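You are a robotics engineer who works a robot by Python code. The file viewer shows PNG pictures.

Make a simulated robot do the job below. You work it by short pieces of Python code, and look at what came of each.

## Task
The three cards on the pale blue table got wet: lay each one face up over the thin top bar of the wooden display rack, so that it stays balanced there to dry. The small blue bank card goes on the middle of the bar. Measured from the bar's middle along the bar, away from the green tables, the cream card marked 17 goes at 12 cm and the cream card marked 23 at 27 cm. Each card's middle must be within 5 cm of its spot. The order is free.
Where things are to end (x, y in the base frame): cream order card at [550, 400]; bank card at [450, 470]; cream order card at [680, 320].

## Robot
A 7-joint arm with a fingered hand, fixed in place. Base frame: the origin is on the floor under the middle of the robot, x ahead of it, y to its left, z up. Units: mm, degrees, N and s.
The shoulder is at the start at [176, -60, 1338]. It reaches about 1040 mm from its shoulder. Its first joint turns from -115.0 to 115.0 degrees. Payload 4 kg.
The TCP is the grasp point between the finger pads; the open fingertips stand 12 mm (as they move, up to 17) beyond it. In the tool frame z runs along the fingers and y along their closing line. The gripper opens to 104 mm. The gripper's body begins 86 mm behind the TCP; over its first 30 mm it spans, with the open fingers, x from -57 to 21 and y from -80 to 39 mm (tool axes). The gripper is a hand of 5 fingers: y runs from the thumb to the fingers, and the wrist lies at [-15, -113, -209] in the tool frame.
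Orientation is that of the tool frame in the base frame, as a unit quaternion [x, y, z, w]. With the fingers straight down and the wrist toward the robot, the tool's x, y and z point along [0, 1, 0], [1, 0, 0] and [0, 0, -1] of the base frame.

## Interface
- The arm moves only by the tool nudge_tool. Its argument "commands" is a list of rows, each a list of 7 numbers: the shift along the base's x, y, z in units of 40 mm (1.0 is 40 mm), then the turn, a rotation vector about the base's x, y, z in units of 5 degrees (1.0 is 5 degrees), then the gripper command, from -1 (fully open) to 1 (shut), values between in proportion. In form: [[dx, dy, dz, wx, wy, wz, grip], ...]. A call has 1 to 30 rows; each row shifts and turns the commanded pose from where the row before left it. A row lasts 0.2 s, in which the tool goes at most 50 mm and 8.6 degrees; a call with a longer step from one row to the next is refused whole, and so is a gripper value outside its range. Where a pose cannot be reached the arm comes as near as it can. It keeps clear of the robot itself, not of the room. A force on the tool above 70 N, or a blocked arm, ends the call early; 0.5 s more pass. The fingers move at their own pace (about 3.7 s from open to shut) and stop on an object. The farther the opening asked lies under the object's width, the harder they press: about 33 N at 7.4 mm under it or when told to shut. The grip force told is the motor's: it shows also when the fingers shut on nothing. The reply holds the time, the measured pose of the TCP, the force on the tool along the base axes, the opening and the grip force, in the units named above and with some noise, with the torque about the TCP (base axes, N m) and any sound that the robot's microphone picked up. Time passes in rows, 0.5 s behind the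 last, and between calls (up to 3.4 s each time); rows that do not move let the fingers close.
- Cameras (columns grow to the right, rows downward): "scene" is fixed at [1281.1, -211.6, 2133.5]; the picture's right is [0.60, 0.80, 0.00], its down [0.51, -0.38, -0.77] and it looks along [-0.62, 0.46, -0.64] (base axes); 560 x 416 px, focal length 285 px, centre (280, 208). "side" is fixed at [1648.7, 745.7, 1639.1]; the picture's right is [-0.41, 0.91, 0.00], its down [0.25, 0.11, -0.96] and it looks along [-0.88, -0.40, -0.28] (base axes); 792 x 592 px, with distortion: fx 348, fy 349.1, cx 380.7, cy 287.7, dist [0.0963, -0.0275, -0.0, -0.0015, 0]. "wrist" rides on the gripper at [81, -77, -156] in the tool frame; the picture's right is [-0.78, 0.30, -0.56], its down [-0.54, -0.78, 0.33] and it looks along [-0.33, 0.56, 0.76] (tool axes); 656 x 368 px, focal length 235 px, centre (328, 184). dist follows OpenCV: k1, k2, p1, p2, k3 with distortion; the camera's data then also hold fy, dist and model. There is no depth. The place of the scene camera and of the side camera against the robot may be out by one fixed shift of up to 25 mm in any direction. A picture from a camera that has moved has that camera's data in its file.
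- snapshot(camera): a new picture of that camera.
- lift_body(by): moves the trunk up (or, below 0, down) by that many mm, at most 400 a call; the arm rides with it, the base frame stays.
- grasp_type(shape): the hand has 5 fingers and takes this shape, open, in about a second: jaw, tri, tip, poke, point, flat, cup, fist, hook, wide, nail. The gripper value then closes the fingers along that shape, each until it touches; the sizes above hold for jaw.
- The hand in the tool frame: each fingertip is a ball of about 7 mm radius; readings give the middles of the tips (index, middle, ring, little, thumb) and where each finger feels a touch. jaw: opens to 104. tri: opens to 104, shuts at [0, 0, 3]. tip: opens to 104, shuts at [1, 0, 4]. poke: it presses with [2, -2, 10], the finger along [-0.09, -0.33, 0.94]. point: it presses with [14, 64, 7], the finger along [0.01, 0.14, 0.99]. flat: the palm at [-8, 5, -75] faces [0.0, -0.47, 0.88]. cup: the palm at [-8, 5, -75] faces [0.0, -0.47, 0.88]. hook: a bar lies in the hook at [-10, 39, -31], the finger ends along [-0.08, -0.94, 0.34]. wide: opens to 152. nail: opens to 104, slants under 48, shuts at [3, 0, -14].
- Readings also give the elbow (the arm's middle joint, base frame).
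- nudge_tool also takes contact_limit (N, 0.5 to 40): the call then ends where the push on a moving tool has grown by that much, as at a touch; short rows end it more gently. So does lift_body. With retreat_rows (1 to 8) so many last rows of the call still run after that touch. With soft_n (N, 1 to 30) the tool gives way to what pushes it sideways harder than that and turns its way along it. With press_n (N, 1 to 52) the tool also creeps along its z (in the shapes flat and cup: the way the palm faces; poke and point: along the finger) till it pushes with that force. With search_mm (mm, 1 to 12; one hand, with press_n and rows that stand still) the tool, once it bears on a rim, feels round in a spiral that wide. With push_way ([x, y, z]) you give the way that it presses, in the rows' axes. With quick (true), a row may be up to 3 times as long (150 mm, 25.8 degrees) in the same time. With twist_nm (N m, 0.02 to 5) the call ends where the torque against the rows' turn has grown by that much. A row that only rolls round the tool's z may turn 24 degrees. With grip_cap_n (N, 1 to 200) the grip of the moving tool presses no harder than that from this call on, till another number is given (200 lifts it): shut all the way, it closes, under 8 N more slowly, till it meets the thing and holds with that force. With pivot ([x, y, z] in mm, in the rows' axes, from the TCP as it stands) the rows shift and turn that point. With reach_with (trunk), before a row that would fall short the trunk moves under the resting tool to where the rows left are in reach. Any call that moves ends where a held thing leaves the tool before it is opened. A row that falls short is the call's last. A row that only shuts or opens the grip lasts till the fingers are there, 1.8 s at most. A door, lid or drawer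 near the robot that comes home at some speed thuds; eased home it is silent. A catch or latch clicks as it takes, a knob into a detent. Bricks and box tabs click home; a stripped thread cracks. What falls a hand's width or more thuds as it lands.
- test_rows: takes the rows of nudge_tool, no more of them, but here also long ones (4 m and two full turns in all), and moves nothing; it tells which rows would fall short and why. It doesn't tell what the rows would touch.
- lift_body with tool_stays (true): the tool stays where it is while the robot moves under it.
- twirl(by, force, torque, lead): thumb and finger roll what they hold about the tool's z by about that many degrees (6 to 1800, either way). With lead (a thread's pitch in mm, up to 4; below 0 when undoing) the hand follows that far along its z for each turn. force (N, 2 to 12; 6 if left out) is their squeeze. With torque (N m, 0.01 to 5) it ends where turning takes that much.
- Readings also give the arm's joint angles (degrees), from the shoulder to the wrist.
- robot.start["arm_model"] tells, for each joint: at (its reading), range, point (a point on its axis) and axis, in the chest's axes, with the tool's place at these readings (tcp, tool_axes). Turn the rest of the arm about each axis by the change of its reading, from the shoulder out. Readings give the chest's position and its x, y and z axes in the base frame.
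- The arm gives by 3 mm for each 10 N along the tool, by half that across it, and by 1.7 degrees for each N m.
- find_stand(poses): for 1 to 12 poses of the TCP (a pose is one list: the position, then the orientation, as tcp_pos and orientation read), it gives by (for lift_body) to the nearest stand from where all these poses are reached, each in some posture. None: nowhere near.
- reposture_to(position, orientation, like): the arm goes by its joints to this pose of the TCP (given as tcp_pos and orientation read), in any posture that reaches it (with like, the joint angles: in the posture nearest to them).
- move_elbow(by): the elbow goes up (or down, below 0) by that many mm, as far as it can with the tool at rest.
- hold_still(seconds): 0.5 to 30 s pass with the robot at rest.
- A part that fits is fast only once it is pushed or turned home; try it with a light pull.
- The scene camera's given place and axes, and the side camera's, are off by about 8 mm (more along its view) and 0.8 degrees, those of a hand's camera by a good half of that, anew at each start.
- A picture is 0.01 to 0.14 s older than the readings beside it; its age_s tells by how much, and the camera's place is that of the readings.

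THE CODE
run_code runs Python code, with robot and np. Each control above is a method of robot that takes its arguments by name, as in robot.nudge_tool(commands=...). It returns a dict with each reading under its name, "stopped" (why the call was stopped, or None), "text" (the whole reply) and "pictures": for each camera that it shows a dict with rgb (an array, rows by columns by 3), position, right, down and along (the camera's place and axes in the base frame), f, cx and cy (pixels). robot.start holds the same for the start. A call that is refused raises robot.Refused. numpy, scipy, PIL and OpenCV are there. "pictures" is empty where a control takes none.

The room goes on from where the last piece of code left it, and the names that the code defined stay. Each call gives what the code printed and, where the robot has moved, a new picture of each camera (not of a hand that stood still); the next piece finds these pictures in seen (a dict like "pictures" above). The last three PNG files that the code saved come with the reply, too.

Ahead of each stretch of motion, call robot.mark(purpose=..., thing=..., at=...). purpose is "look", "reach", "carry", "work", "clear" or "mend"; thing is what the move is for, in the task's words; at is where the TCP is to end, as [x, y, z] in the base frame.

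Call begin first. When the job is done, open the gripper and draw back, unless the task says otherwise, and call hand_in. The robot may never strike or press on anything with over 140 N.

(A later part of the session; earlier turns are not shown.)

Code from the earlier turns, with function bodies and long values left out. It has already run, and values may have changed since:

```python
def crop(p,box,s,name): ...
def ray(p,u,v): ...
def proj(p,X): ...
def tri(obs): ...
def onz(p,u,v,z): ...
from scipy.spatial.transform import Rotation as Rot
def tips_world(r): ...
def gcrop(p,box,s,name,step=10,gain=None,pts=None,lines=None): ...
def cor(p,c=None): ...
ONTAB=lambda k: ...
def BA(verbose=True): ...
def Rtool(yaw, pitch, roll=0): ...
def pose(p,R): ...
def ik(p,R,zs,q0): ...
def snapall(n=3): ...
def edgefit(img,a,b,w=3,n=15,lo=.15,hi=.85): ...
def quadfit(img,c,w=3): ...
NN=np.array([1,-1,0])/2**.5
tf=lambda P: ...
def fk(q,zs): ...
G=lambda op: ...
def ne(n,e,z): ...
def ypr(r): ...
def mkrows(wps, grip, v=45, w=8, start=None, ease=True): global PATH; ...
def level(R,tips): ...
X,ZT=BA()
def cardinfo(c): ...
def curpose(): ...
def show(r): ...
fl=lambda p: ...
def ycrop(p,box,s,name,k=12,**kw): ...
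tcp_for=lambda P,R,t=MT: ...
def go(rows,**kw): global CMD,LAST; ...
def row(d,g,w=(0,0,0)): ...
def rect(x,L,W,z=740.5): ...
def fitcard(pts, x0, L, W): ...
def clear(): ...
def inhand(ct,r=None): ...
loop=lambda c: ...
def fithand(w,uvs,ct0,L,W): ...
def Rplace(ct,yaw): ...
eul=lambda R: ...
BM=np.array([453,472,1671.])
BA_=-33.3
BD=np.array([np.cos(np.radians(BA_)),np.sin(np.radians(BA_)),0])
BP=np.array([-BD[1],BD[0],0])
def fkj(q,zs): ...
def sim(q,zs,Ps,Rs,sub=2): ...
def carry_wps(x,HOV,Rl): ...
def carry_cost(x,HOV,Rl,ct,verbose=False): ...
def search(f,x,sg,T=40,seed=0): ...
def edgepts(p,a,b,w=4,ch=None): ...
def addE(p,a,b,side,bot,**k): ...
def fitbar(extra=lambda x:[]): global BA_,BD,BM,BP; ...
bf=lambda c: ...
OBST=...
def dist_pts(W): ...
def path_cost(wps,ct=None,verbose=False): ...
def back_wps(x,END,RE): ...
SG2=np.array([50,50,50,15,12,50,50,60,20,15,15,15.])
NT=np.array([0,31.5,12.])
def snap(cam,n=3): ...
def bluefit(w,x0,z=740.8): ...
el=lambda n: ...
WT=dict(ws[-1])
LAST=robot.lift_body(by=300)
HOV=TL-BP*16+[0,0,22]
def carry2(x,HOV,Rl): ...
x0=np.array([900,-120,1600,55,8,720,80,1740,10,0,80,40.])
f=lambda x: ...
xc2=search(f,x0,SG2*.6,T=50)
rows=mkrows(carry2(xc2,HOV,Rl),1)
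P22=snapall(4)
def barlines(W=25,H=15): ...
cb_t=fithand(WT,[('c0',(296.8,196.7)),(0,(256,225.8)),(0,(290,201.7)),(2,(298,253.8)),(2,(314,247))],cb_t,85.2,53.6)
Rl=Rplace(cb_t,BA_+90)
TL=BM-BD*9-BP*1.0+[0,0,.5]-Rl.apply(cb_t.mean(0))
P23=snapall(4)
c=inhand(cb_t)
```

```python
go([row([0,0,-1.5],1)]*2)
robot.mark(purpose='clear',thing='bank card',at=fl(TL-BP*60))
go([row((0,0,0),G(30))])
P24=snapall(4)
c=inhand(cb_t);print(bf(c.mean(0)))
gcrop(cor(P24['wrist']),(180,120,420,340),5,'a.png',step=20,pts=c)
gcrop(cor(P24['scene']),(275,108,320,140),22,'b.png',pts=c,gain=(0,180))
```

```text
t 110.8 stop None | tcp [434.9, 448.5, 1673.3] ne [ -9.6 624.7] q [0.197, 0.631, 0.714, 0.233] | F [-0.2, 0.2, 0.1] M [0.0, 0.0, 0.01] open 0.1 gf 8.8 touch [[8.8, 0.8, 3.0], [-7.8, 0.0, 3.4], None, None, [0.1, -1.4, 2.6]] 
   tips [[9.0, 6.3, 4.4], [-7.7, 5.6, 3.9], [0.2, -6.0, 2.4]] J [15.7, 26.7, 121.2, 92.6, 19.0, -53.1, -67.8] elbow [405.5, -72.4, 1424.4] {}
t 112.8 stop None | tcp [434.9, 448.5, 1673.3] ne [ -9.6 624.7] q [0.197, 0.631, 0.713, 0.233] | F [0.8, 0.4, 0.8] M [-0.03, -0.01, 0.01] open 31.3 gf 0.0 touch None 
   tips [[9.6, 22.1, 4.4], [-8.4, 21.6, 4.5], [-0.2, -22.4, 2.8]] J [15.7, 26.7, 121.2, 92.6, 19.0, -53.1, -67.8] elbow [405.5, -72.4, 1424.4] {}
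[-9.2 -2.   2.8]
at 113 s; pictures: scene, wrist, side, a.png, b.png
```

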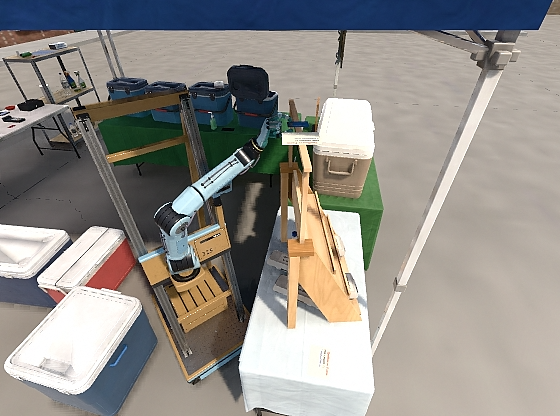

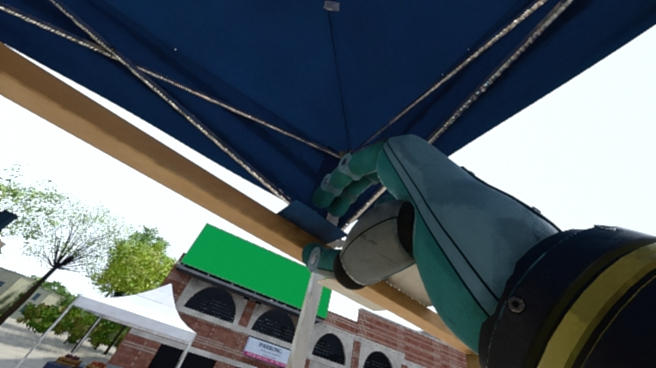

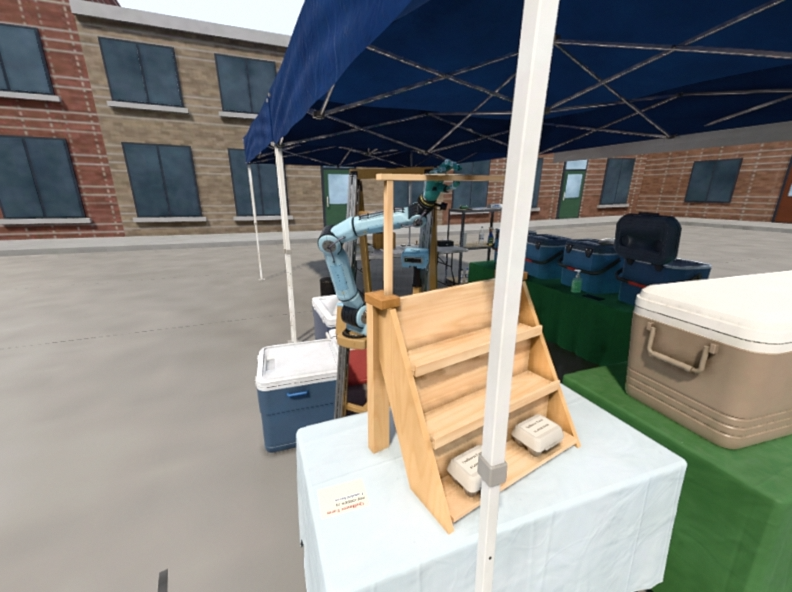

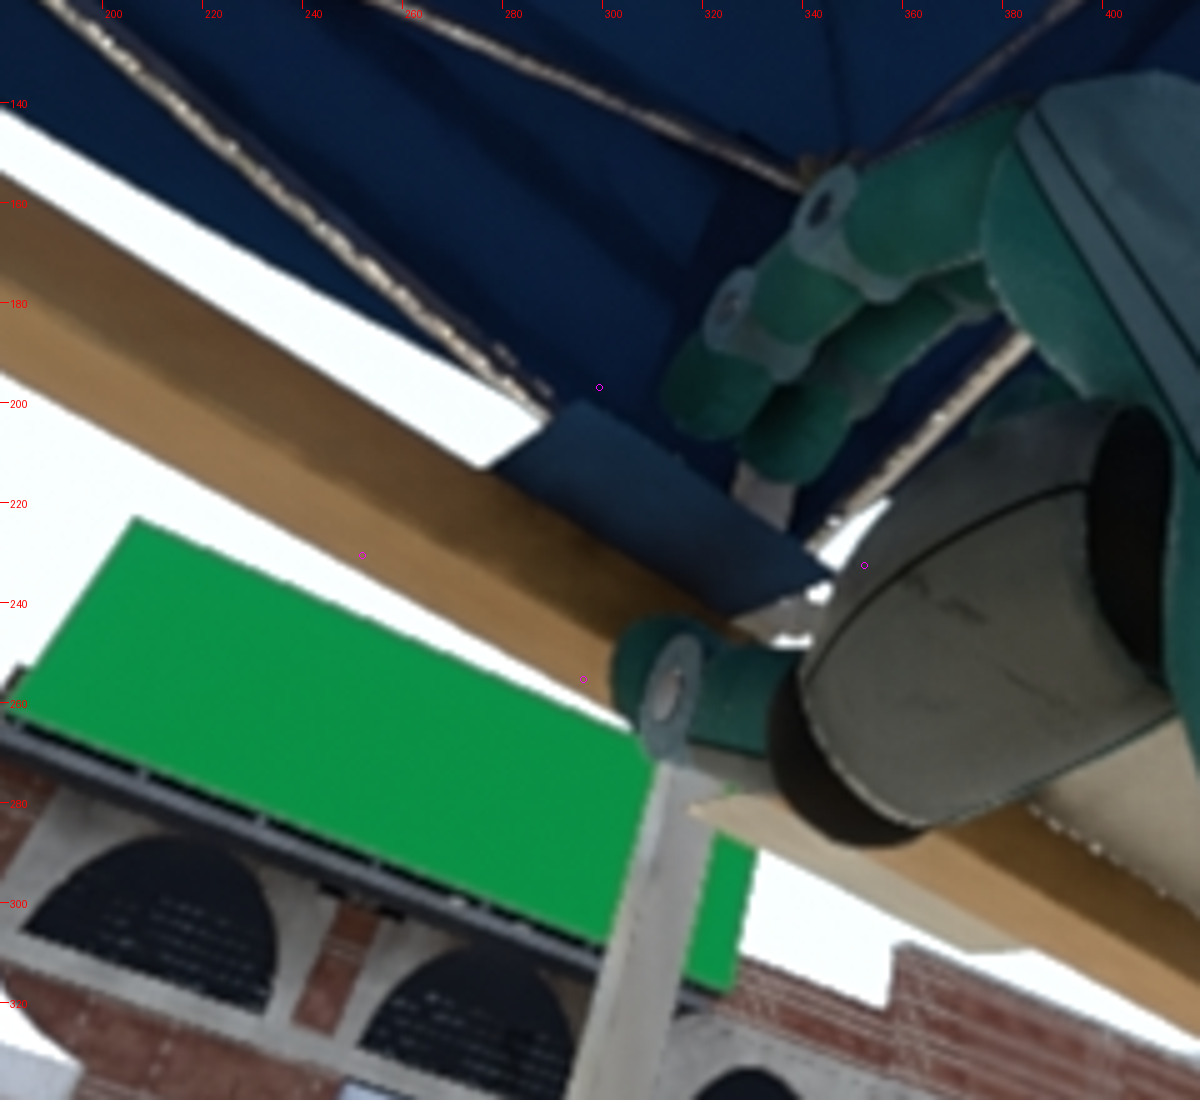

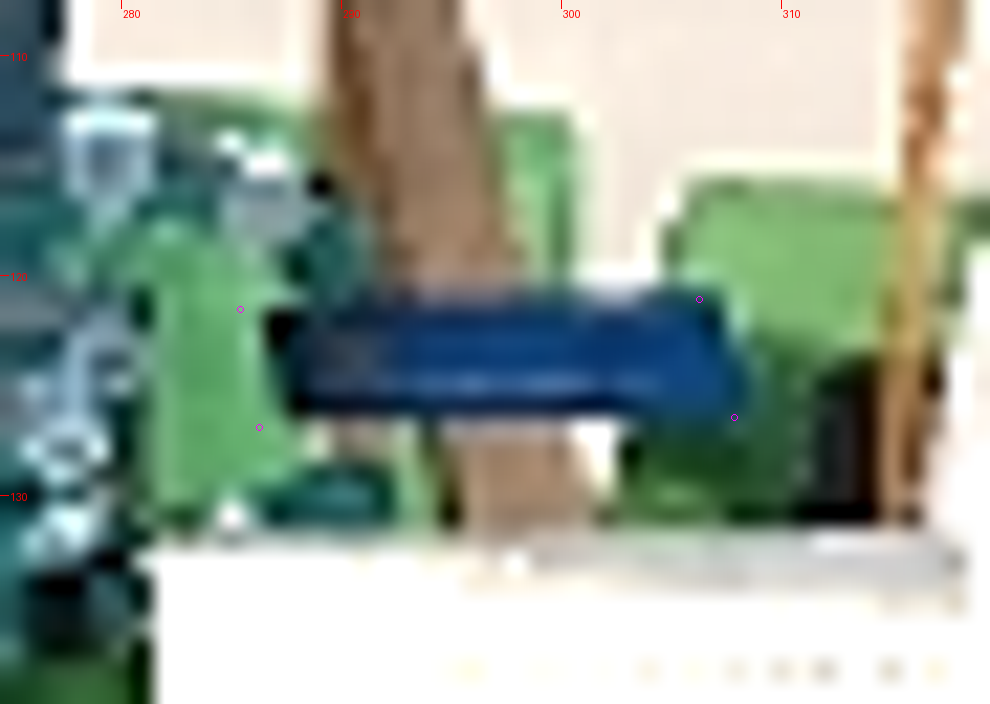

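```python
OBST.append(((-37,-44,1670),(18,44,1672)))
cB=np.array([X['B%d'%i] for i in (1,2,3,4)]);xB=fitcard([(cB[i],'c%d'%i) for i in range(4)],[928,270,132],140,100)
axB=np.array([np.cos(np.radians(xB[2])),np.sin(np.radians(xB[2])),0]);Ni=np.array([*xB[:2],740])+axB*70
for zs in (737,780,820):
  for pit in (100,105):
    Rk=Rtool(xB[2],pit);q,e=ik(tcp_for(Ni-axB*62,Rk,NT),Rk,zs,np.array([10,55,60,50,-12,85,-90.]));pts=fk(q,zs)[2];print(zs,pit,q.round(0),round(e,1),np.linalg.norm(pts[5]-pts[1]).round(0))
  for yaw in (92,100):
    Rk=Rtool(yaw,0)
    for back in (0,45):
      q,e=ik(ne(583+back,812-back*.5,741),Rk,zs,np.array([22,95,85,50,35,85,-100.]));pts=fk(q,zs)[2];print('   pinch',yaw,back,q.round(0),round(e,1),np.linalg.norm(pts[5]-pts[1]).round(0),int(dist_pts(np.linspace(pts[3],pts[5],20)).min()))
END=ne(490,770,1150); RE=Rtool(112,70)
x0=np.array([573,223,1690,25,-8,888,138,1582,50,5,70,-25.])
f=lambda x:path_cost(back_wps(x,END,RE))+max(0,75-x[10])*10+max(0,x[11]+15)*10
xb2=search(f,x0,SG2*.6,T=45)
path_cost(back_wps(xb2,END,RE),verbose=True)
rows=mkrows(back_wps(xb2,END,RE),lambda s:G(30 if s<.1 else 50));print(robot.test_rows(commands=rows[:30])['text'])
```

```text
fit [928.4 269.7 131.9] res [-0.5 -1.1 -1.4  0.2  0.4  0.3  1.5  0.6]
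737 100 [-16.  69.  52.  12. -21. 109. -98.] 0.7 804.0
737 105 [-13.  65.  51.  23. -23. 104. -96.] 0.0 800.0
   pinch 92 0 [  28.   99.   88.   61.   37.   70. -115.] 0.0 731.0 116
   pinch 92 45 [  29.   98.   87.   55.   37.   75. -111.] 0.0 748.0 135
   pinch 100 0 [  22.   98.   87.   50.   36.   80. -107.] 0.0 760.0 97
   pinch 100 45 [  22.   97.   86.   42.   36.   87. -103.] 0.0 776.0 107
780 100 [-11.  69.  53.  23. -21. 101. -98.] 0.0 800.0
780 105 [-11.  66.  51.  29. -24.  98. -96.] 0.0 795.0
   pinch 92 0 [  25.  101.   86.   55.   36.   74. -116.] 0.0 747.0 103
   pinch 92 45 [  26.  101.   86.   48.   35.   80. -111.] 0.0 763.0 120
   pinch 100 0 [  19.  101.   86.   42.   35.   85. -107.] 0.0 775.0 78
   pinch 100 45 [  18.  100.   86.   32.   35.   93. -102.] 0.0 791.0 80
820 100 [-10.  71.  52.  26. -22.  97. -99.] 0.0 797.0
820 105 [-10.  68.  51.  32. -24.  94. -97.] 0.0 792.0
   pinch 92 0 [  22.  104.   85.   48.   35.   78. -116.] 0.0 763.0 88
   pinch 92 45 [  22.  104.   85.   40.   35.   85. -111.] 0.0 779.0 100
   pinch 100 0 [  14.  103.   85.   32.   35.   91. -106.] 0.0 791.0 50
   pinch 100 45 [  8. 104.  86.  12.  36. 103. -98.] 2.2 804.0 21
2289 636.2782370269863 [ 439.  410. 1604.   62.  -12.  783.  150. 1440.   90.   22.   77.  -21.]
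rows 21 err 0.0 marg [ 69.  45.  15.  27. 143.  17.  97.]
[[ 436  449 1672   55   -7   -1   16   27  121   93   19  -53  -68    5]
 [ 421  436 1671   55   -7   -1   18   27  125   95   20  -54  -70   11]
 [ 399  411 1663   56   -8   -1   22   30  132  100   21  -57  -72   34]
 [ 450  390 1606   63   -8   -1   23   42  131  110    9  -54  -64   37]
 [ 517  348 1568   68   -4   -2   29   54  132  113    6  -40  -64   46]
 [ 582  301 1535   74    2   -2   36   62  132  110    7  -21  -64   48]
 [ 647  254 1502   79    9   -2   41   66  129  104    8    0  -64   48]
 [ 710  217 1453   84   18   -3   43   67  122   94    7   22  -64   46]
 [ 766  195 1390   90   30   -4   40   67  114   81    4   43  -63   54]
 [ 813  186 1318   96   42   -4   33   66  105   66   -1   63  -65   70]
 [ 854  187 1240  102   55   -4   22   66   96   51   -8   80  -68   97]
 [ 884  195 1168  109   67   -1   11   68   88   35  -16   94  -73  110]]
every row is in reach
fingertips at the last pose, as now bent (base frame): [[873.0, 216.0, 1154.0], [889.0, 222.0, 1154.0], [923.0, 184.0, 1200.0], [935.0, 186.0, 1206.0], [898.0, 180.0, 1139.0]]
at 113 s; pictures: scene, wrist, side
```

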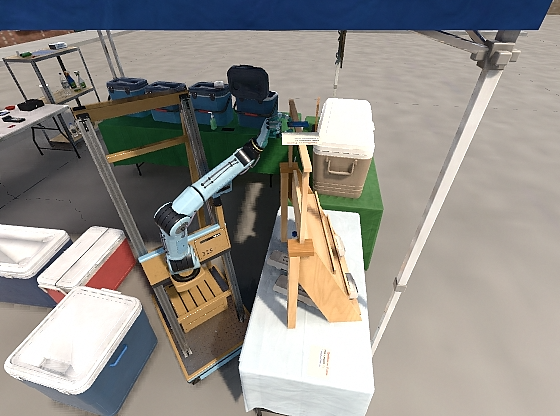

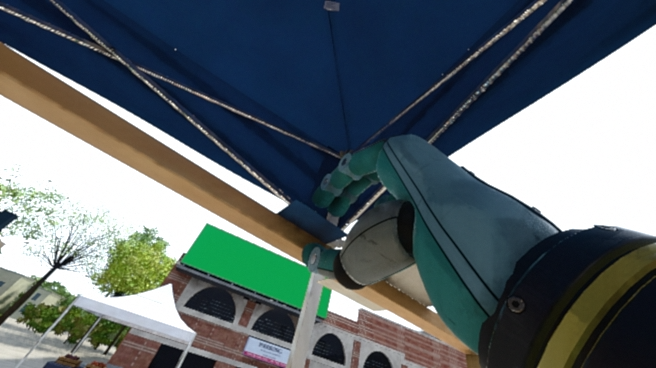

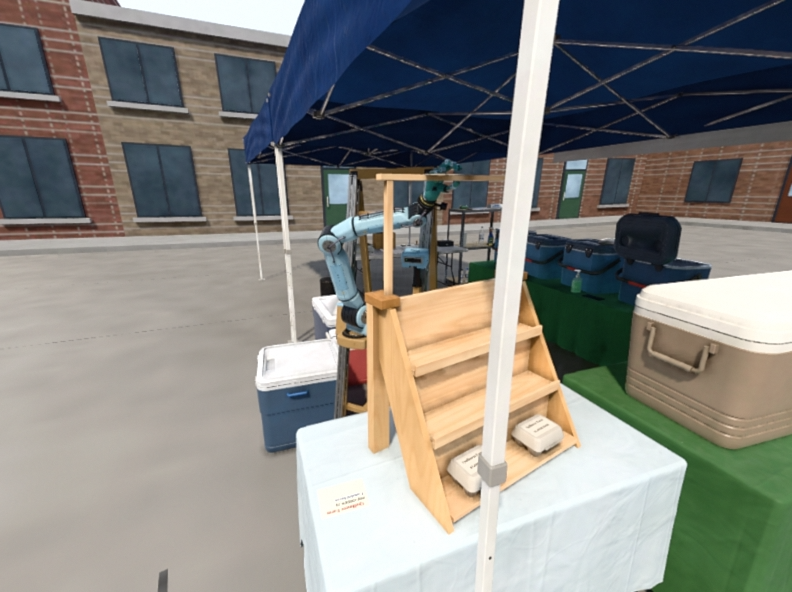

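```python
xb2[0:3]+=-BP*42;xb2[5:8]+=-BP*10;xb2[10]=85
path_cost(back_wps(xb2,END,RE),verbose=True)
g=G(56)
rows=mkrows(back_wps(xb2,END,RE),lambda s:G(30 if s<.12 else 56));t=robot.test_rows(commands=rows[:30])['text'];print(len(rows),t[:160])
if t.startswith('every'):
    robot.mark(purpose='clear',thing='bank card',at=fl(END))
    go(rows)
    robot.mark(purpose='reach',thing='cream card marked 23',at=[897,304,761])
    LAST=robot.lift_body(by=-265);CMD=None;show(LAST)
    P25=snapall(4)
    ycrop(P25['wrist'],(180,130,440,368),4,'a.png',step=20,pts=cB)
```

```text
rows 21 err 0.0 marg [ 66.  45.  10.  27. 142.  17.  96.]
[[ 436  449 1672   55   -7   -1   16   27  121   93   19  -53  -68    5]
 [ 421  435 1672   55   -7   -1   18   28  126   95   20  -54  -70   11]
 [ 398  409 1666   56   -7   -1   22   30  133   99   22  -57  -72   36]
 [ 424  366 1611   62   -9   -1   26   42  136  113   13  -57  -68   51]
 [ 492  325 1572   68   -4   -1   31   55  137  116   11  -42  -69   74]
 [ 562  281 1538   73    2   -2   38   63  136  114   13  -23  -70   76]
 [ 632  237 1504   79    9   -2   44   67  131  106   15   -1  -70   71]
 [ 698  204 1455   84   18   -3   46   66  122   96   15   22  -69   62]
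 [ 758  186 1392   90   29   -4   43   65  112   83   11   43  -68   54]
 [ 809  180 1319   96   42   -4   35   64  102   68    4   62  -68   70]
 [ 851  184 1241  102   55   -4   23   64   93   52   -4   79  -70   97]
 [ 884  195 1168  109   67   -1   11   67   84   35  -12   94  -74  110]]
21 every row is in reach
fingertips at the last pose, as now bent (base frame): [[873.0, 216.0, 1154.0], [889.0, 222.0, 1154.0], [923.0, 184.0, 1200.0], [935.0, 18
t 117.6 stop None | tcp [893.4, 195.8, 1150.9] ne [493.3 770.2] q [-0.187, 0.967, 0.172, -0.036] | F [0.3, -0.8, 0.1] M [0.01, -0.02, 0.02] open 54.6 gf 0.0 touch None 
   tips [[9.0, 34.3, 4.7], [-7.6, 35.4, 4.4], [0.0, -35.7, 3.1]] J [6.5, 67.4, 80.9, 28.2, -13.2, 98.0, -76.3] elbow [628.2, -66.5, 1194.5] {}
t 121.1 stop None | tcp [890.1, 197.9, 885.5] ne [489.5 769.3] q [-0.186, 0.967, 0.171, -0.035] | F [0.2, 0.6, -0.1] M [-0.03, -0.04, 0.01] open 54.6 gf 0.1 touch None 
   tips [[9.0, 34.3, 4.7], [-7.6, 35.4, 4.4], [0.0, -35.7, 3.1]] J [17.5, 56.3, 68.0, 55.0, 5.7, 83.6, -81.3] elbow [633.1, -133.6, 997.2] {}
at 121 s; pictures: scene, wrist, side, a.png
```

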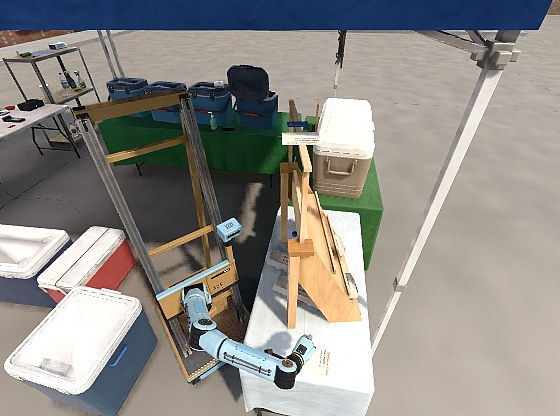

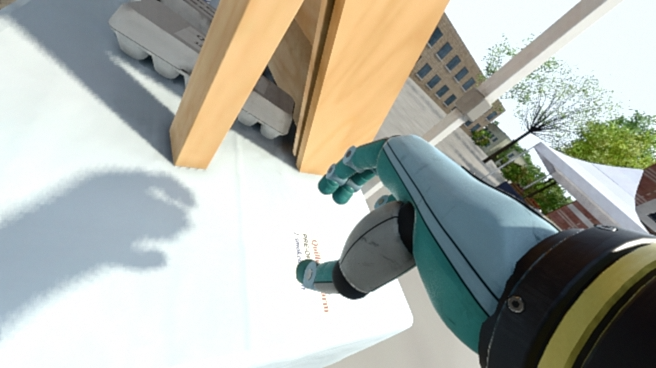

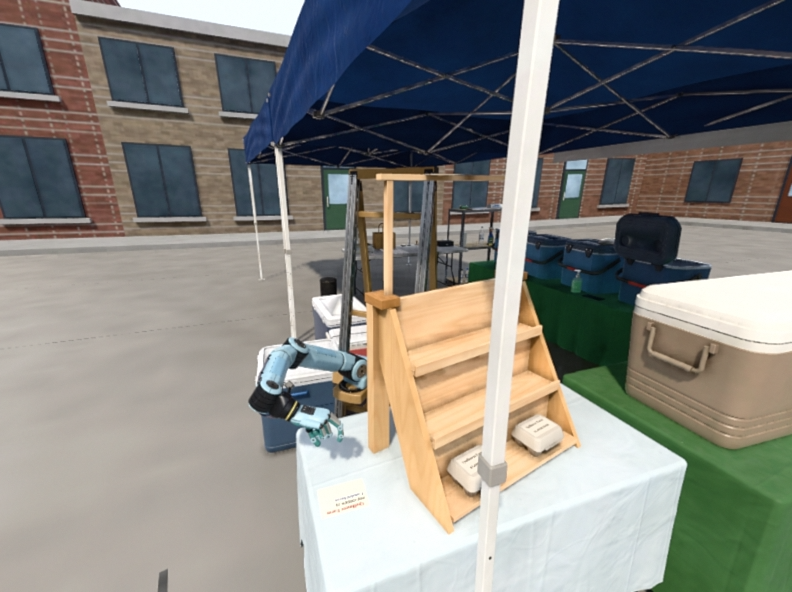

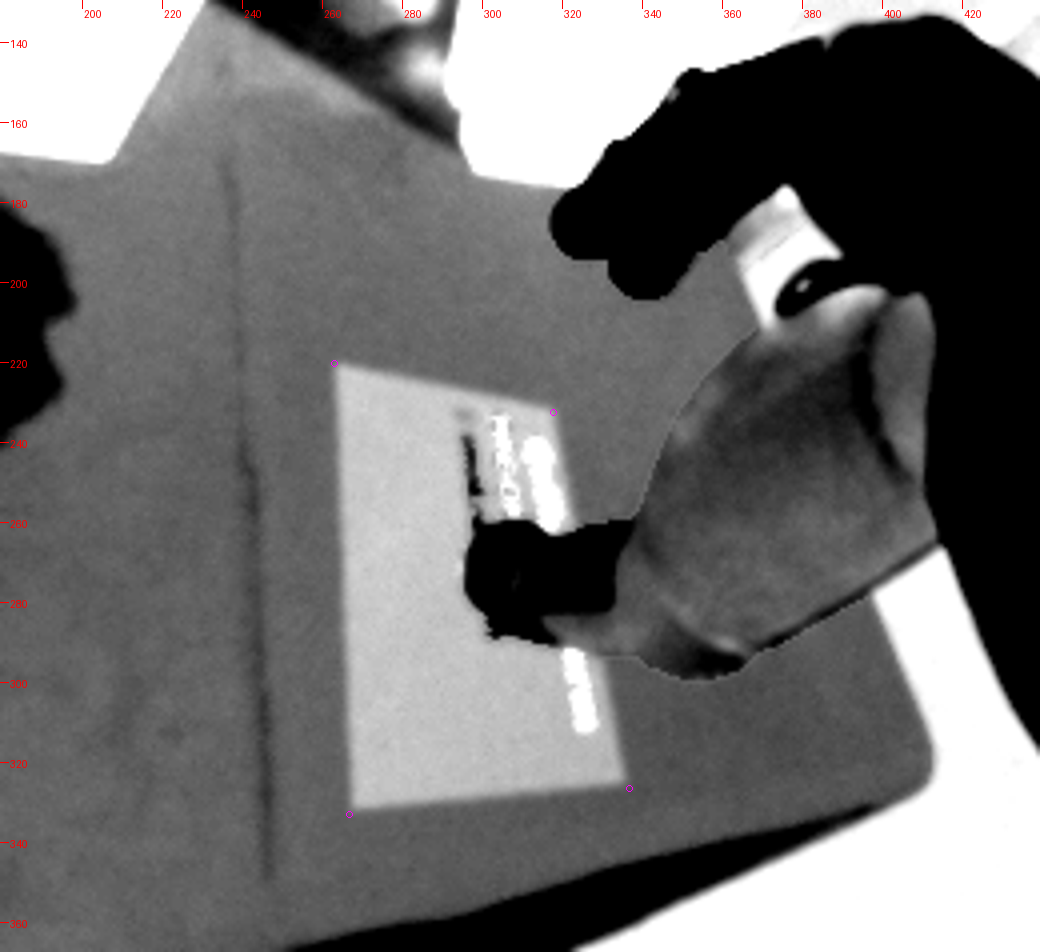

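```python
w=P25['wrist'];cw=cor(w);uv=quadfit(w['f32'][...,0]-w['f32'][...,2],proj(cw,cB))
xB=fitcard([(onz(cw,*uv[i],740.4),'c%d'%i) for i in range(4)],xB,140,100);cB=cardinfo(rect(xB,140,100))
axB=np.array([np.cos(np.radians(xB[2])),np.sin(np.radians(xB[2])),0]);Ni=np.array([*xB[:2],740])+axB*70
NT=np.array([0,34.5,12.]);RB=Rtool(xB[2],106)*Rot.from_euler('y',0.5,degrees=True)
T0=tcp_for(Ni+axB*9,RB,NT)
rows=mkrows([(T0-axB*10+[0,0,60],RB),(T0+[0,0,12],RB)],g,v=32,w=7)
t=robot.test_rows(commands=rows+[row((0,0,-13),g)]+[row(-axB*10,g)]*8)['text'];print(len(rows),t)
if t.startswith('every'):
    robot.mark(purpose='reach',thing='cream card marked 23',at=fl(T0))
    go(rows);print(T0)
    w=snap('wrist');ycrop(w,(180,130,440,368),4,'a.png',step=20,pts=list(cB)+[Ni+axB*9])
```

```text
fit [927.1 270.  132.3] res [-0.2 -0.4 -0.2  0.6 -0.6 -0.2  1.   0. ]
corners ne [[532.2, 793.2], [392.4, 799.8], [397.1, 899.7], [536.9, 893.1]] mid [927.1 270.  740.5] [464.7 846.5] sides [140. 100. 140. 100.] yaw 132.3
8 every row is in reach
fingertips at the last pose, as now bent (base frame): [[919.0, 266.0, 746.0], [932.0, 277.0, 746.0], [961.0, 271.0, 815.0], [968.0, 279.0, 821.0], [972.0, 222.0, 767.0]]
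t 123.2 stop None | tcp [893.3, 308.2, 771.7] ne [413.7 849.6] q [-0.358, 0.923, -0.132, 0.047] | F [1.0, 0.5, -0.5] M [0.02, -0.01, -0.02] open 54.6 gf 0.2 touch None 
   tips [[9.0, 34.3, 4.7], [-7.6, 35.4, 4.4], [0.0, -35.7, 3.1]] J [-11.7, 59.6, 51.0, 41.1, -21.2, 91.6, -89.3] elbow [645.4, 48.8, 967.6] {}
[894.08274606 306.38443307 761.0441899 ]
at 123 s; pictures: scene, wrist, side, a.png
```

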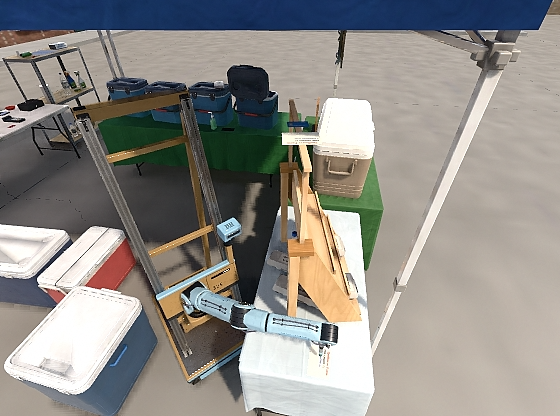

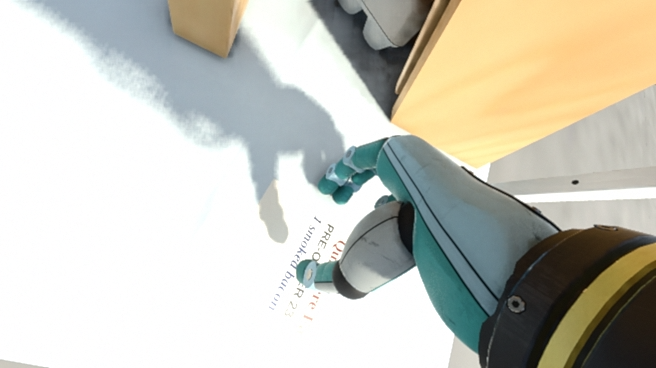

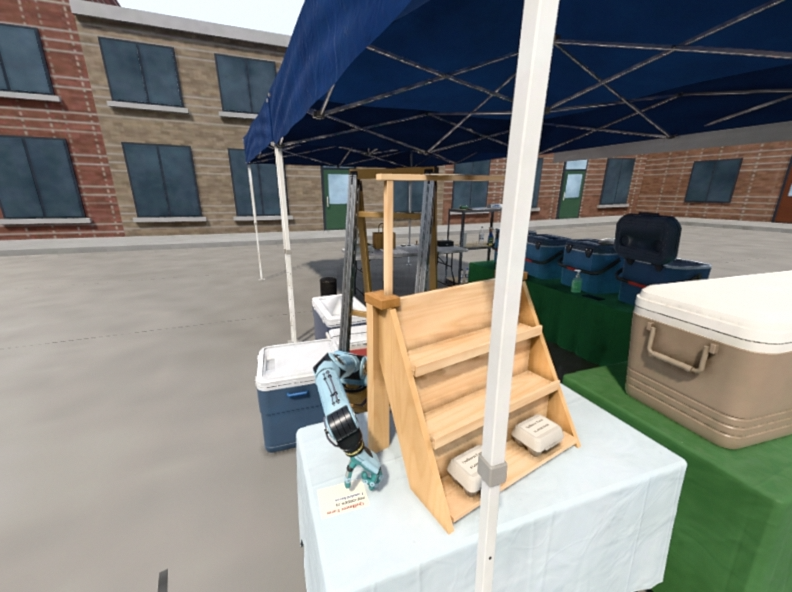

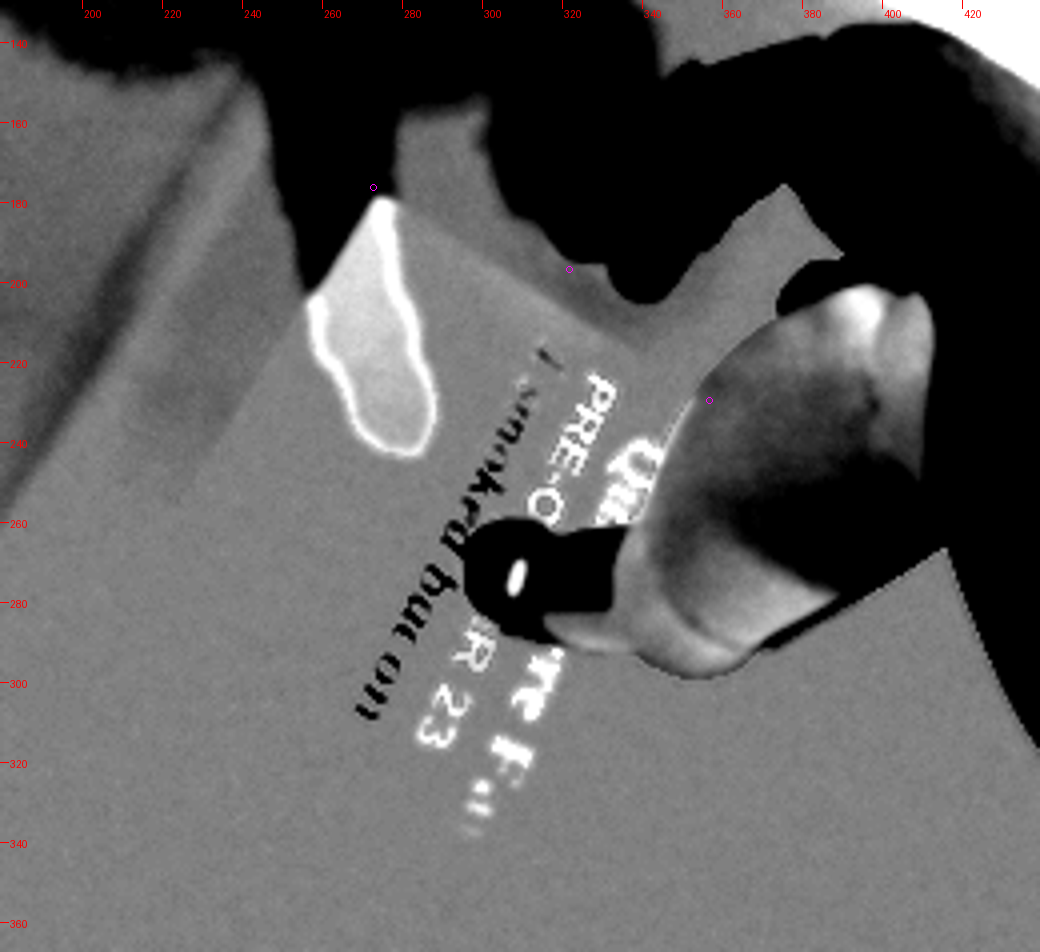

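```python
go([row((0,0,-4),g)]*2+[row((0,0,-1.5),g)]*8,contact_limit=3)
robot.mark(purpose='work',thing='cream card marked 23',at=fl(T0-axB*75))
go([row(-axB*5,g)]*8,press_n=7,push_way=[0,0,-1])
P26=snapall(4);d=-axB*29
ycrop(P26['wrist'],(180,130,440,368),4,'a.png',step=20,pts=cB+d)
ycrop(P26['side'],(290,465,390,540),9,'b.png',k=5,pts=cB+d)
```

```text
t 125.2 stop stopped in row 7: the force on the tool changed by as much as was asked; the commanded pose now lies on the row's line, as far along as the tool got | tcp [893.7, 307.4, 761.8] ne [414.6 849.3] q [-0.358, 0.923, -0.129, 0.047] | F [0.3, 0.3, 3.3] M [0.04, 0.06, -0.01] open 55.9 gf 0.0 touch [[8.2, 37.9, 11.9], None, None, None, None] 
   tips [[9.0, 34.3, 4.7], [-9.1, 34.8, 4.1], [0.0, -35.7, 3.1]] J [-11.0, 59.6, 50.9, 42.9, -21.0, 90.0, -89.3] elbow [644.7, 41.6, 967.4] {}
t 127.3 stop None | tcp [919.8, 279.3, 760.9] ne [452.9 847.9] q [-0.357, 0.924, -0.125, 0.047] | F [-1.0, 2.6, 6.6] M [0.19, 0.2, -0.05] open 55.9 gf 0.1 touch [[8.5, 38.4, 11.8], [-13.0, 33.9, 11.6], None, None, None] 
   tips [[7.9, 35.5, 3.9], [-9.1, 34.8, 4.1], [0.0, -35.7, 3.1]] J [-10.7, 62.2, 50.3, 36.1, -21.4, 94.3, -93.3] elbow [656.1, 43.8, 948.5] {}
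at 127 s; pictures: scene, wrist, side, a.png, b.png
```

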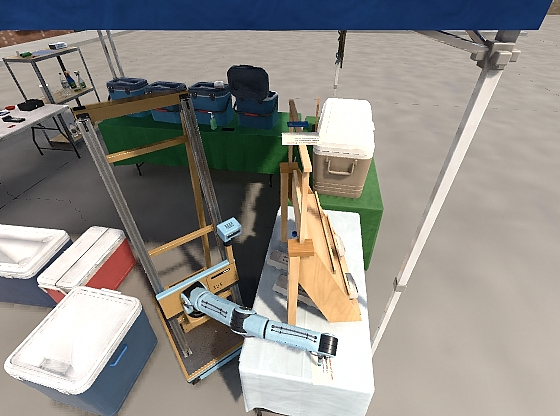

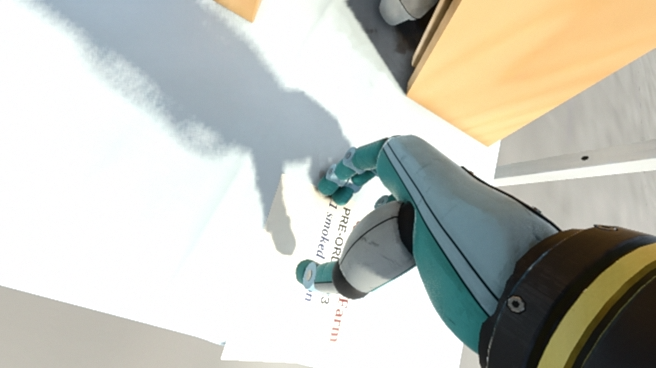

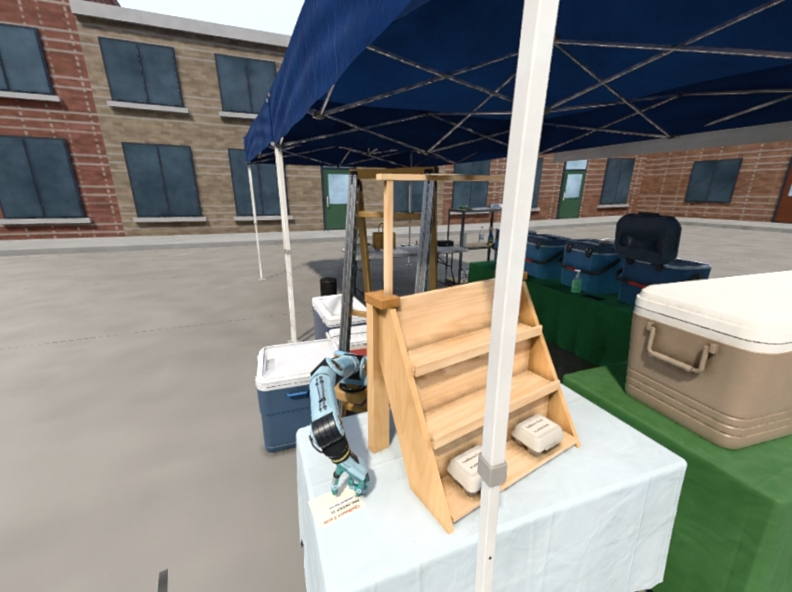

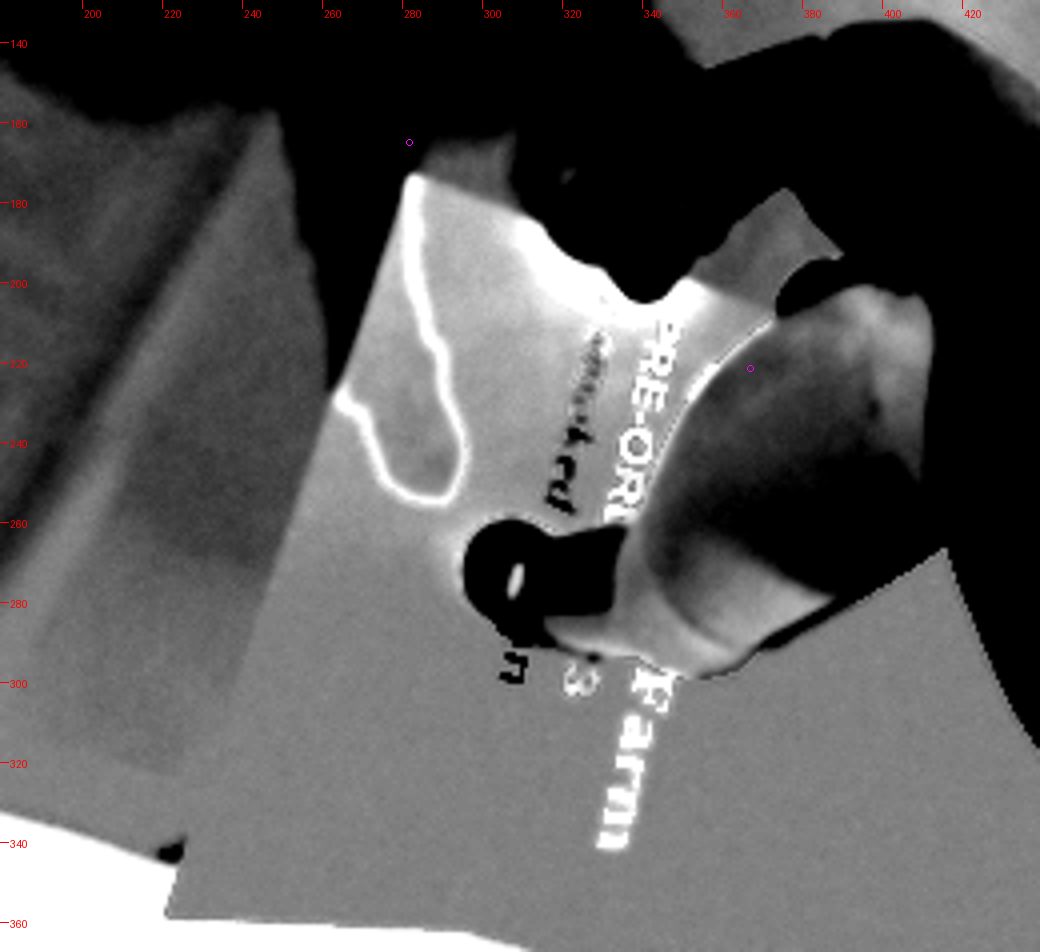

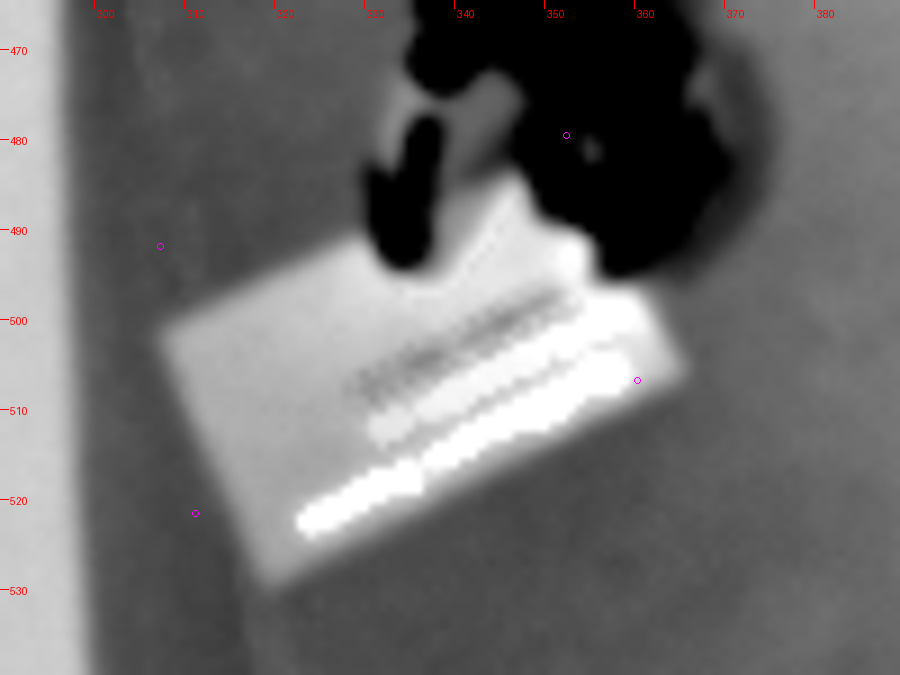

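```python
cw=cor(P26['wrist'])
xB=fitcard([(onz(cw,u,v,740.4),k) for u,v,k in[(220.3,358.7,'c0'),(281.7,172,'c1'),(250,266,0),(305,181,1),(370,205.5,1),(290,362,3)]],[950,255,145],140,100)
cB=cardinfo(rect(xB,140,100))
tc=inhand(np.array(LAST['touch'][:2]));a=np.radians(xB[2]);u_=np.array([np.cos(a),np.sin(a),0]);v_=np.array([np.sin(a),-np.cos(a),0])
print(tc.round(1),tf(tc),((tc-cB.mean(0))@u_).round(1),((tc-cB.mean(0))@v_).round(1))
gcrop(cw,(295,160,385,225),12,'a.png',pts=tc,lines=[cB[1:3]],gain=(60,255))
```

```text
fit [953.6 264.9 144.7] res [-0.2  0.1  0.4  0.2  0.4 -0.2  0.5  0.1]
corners ne [[564.4, 824.0], [426.4, 800.5], [409.6, 899.1], [547.6, 922.6]] mid [953.6 264.9 740.5] [487.  861.6] sides [140. 100. 140. 100.] yaw 144.7
[[890.7 298.7 739.4]
 [909.5 309.9 740.7]] [[418.6 841. ]
 [423.9 862.3]] [70.9 62.1] [-8.8 11.3]
at 127 s; pictures: a.png
```

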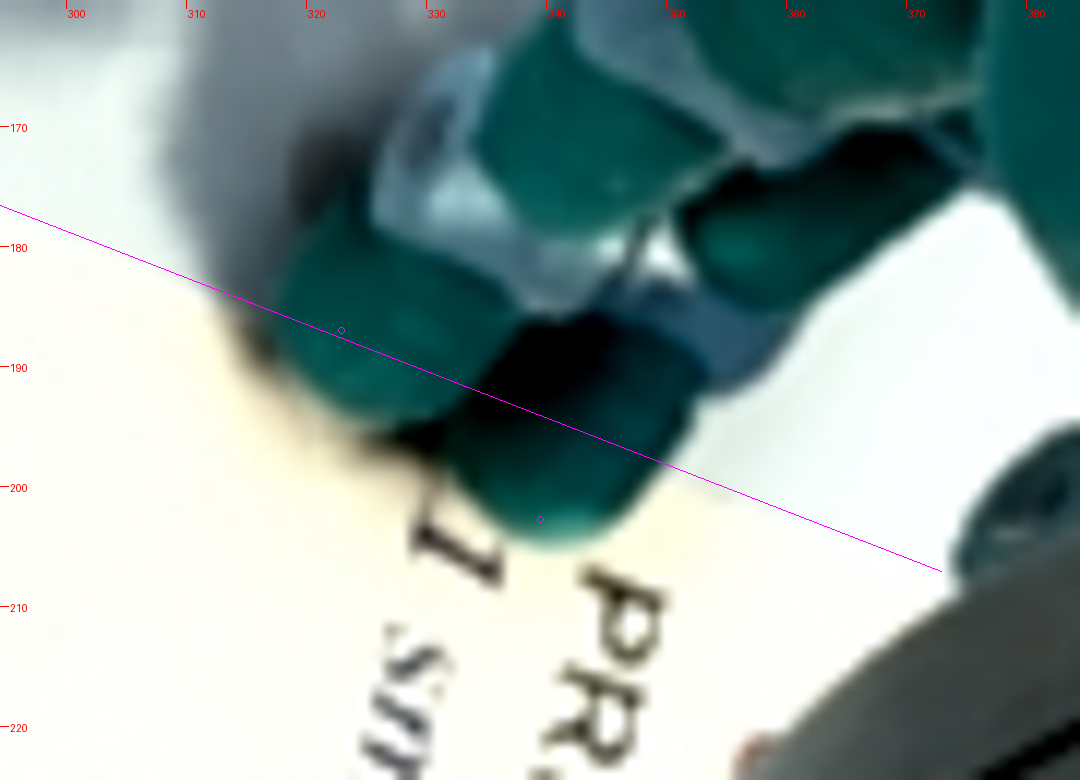

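```python
rows=[row(ne(1,0,0),g,NN*1.4)]+[row(ne(4.3,0.3,0),g)]*7
t=robot.test_rows(commands=rows)['text'];print(t[:200])
if t.startswith('every'):
    go(rows,press_n=5,push_way=[0,0,-1])
    P27=snapall(4);d=ne(31,2,0)
    ycrop(P27['wrist'],(180,130,440,368),4,'a.png',step=20,pts=cB+d)
    ycrop(P27['side'],(280,470,380,550),9,'b.png',k=5,pts=cB+d)
```

```text
every row is in reach
fingertips at the last pose, as now bent (base frame): [[918.0, 276.0, 745.0], [930.0, 287.0, 745.0], [957.0, 279.0, 814.0], [965.0, 287.0, 821.0], [969.0, 230.0, 765.0]]
t 129.4 stop None | tcp [943.4, 258.3, 760.8] ne [484.4 849.7] q [-0.356, 0.925, -0.122, 0.053] | F [-1.8, 2.2, 6.7] M [0.13, 0.21, -0.01] open 56.2 gf 0.2 touch [[12.2, 38.5, 12.5], [-9.4, 35.7, 13.3], None, None, None] 
   tips [[8.6, 35.1, 4.0], [-9.1, 34.8, 4.1], [0.0, -35.7, 3.1]] J [-11.3, 64.6, 49.6, 28.8, -22.0, 97.7, -97.0] elbow [660.1, 45.5, 932.5] {}
at 129 s; pictures: scene, wrist, side, a.png, b.png
```

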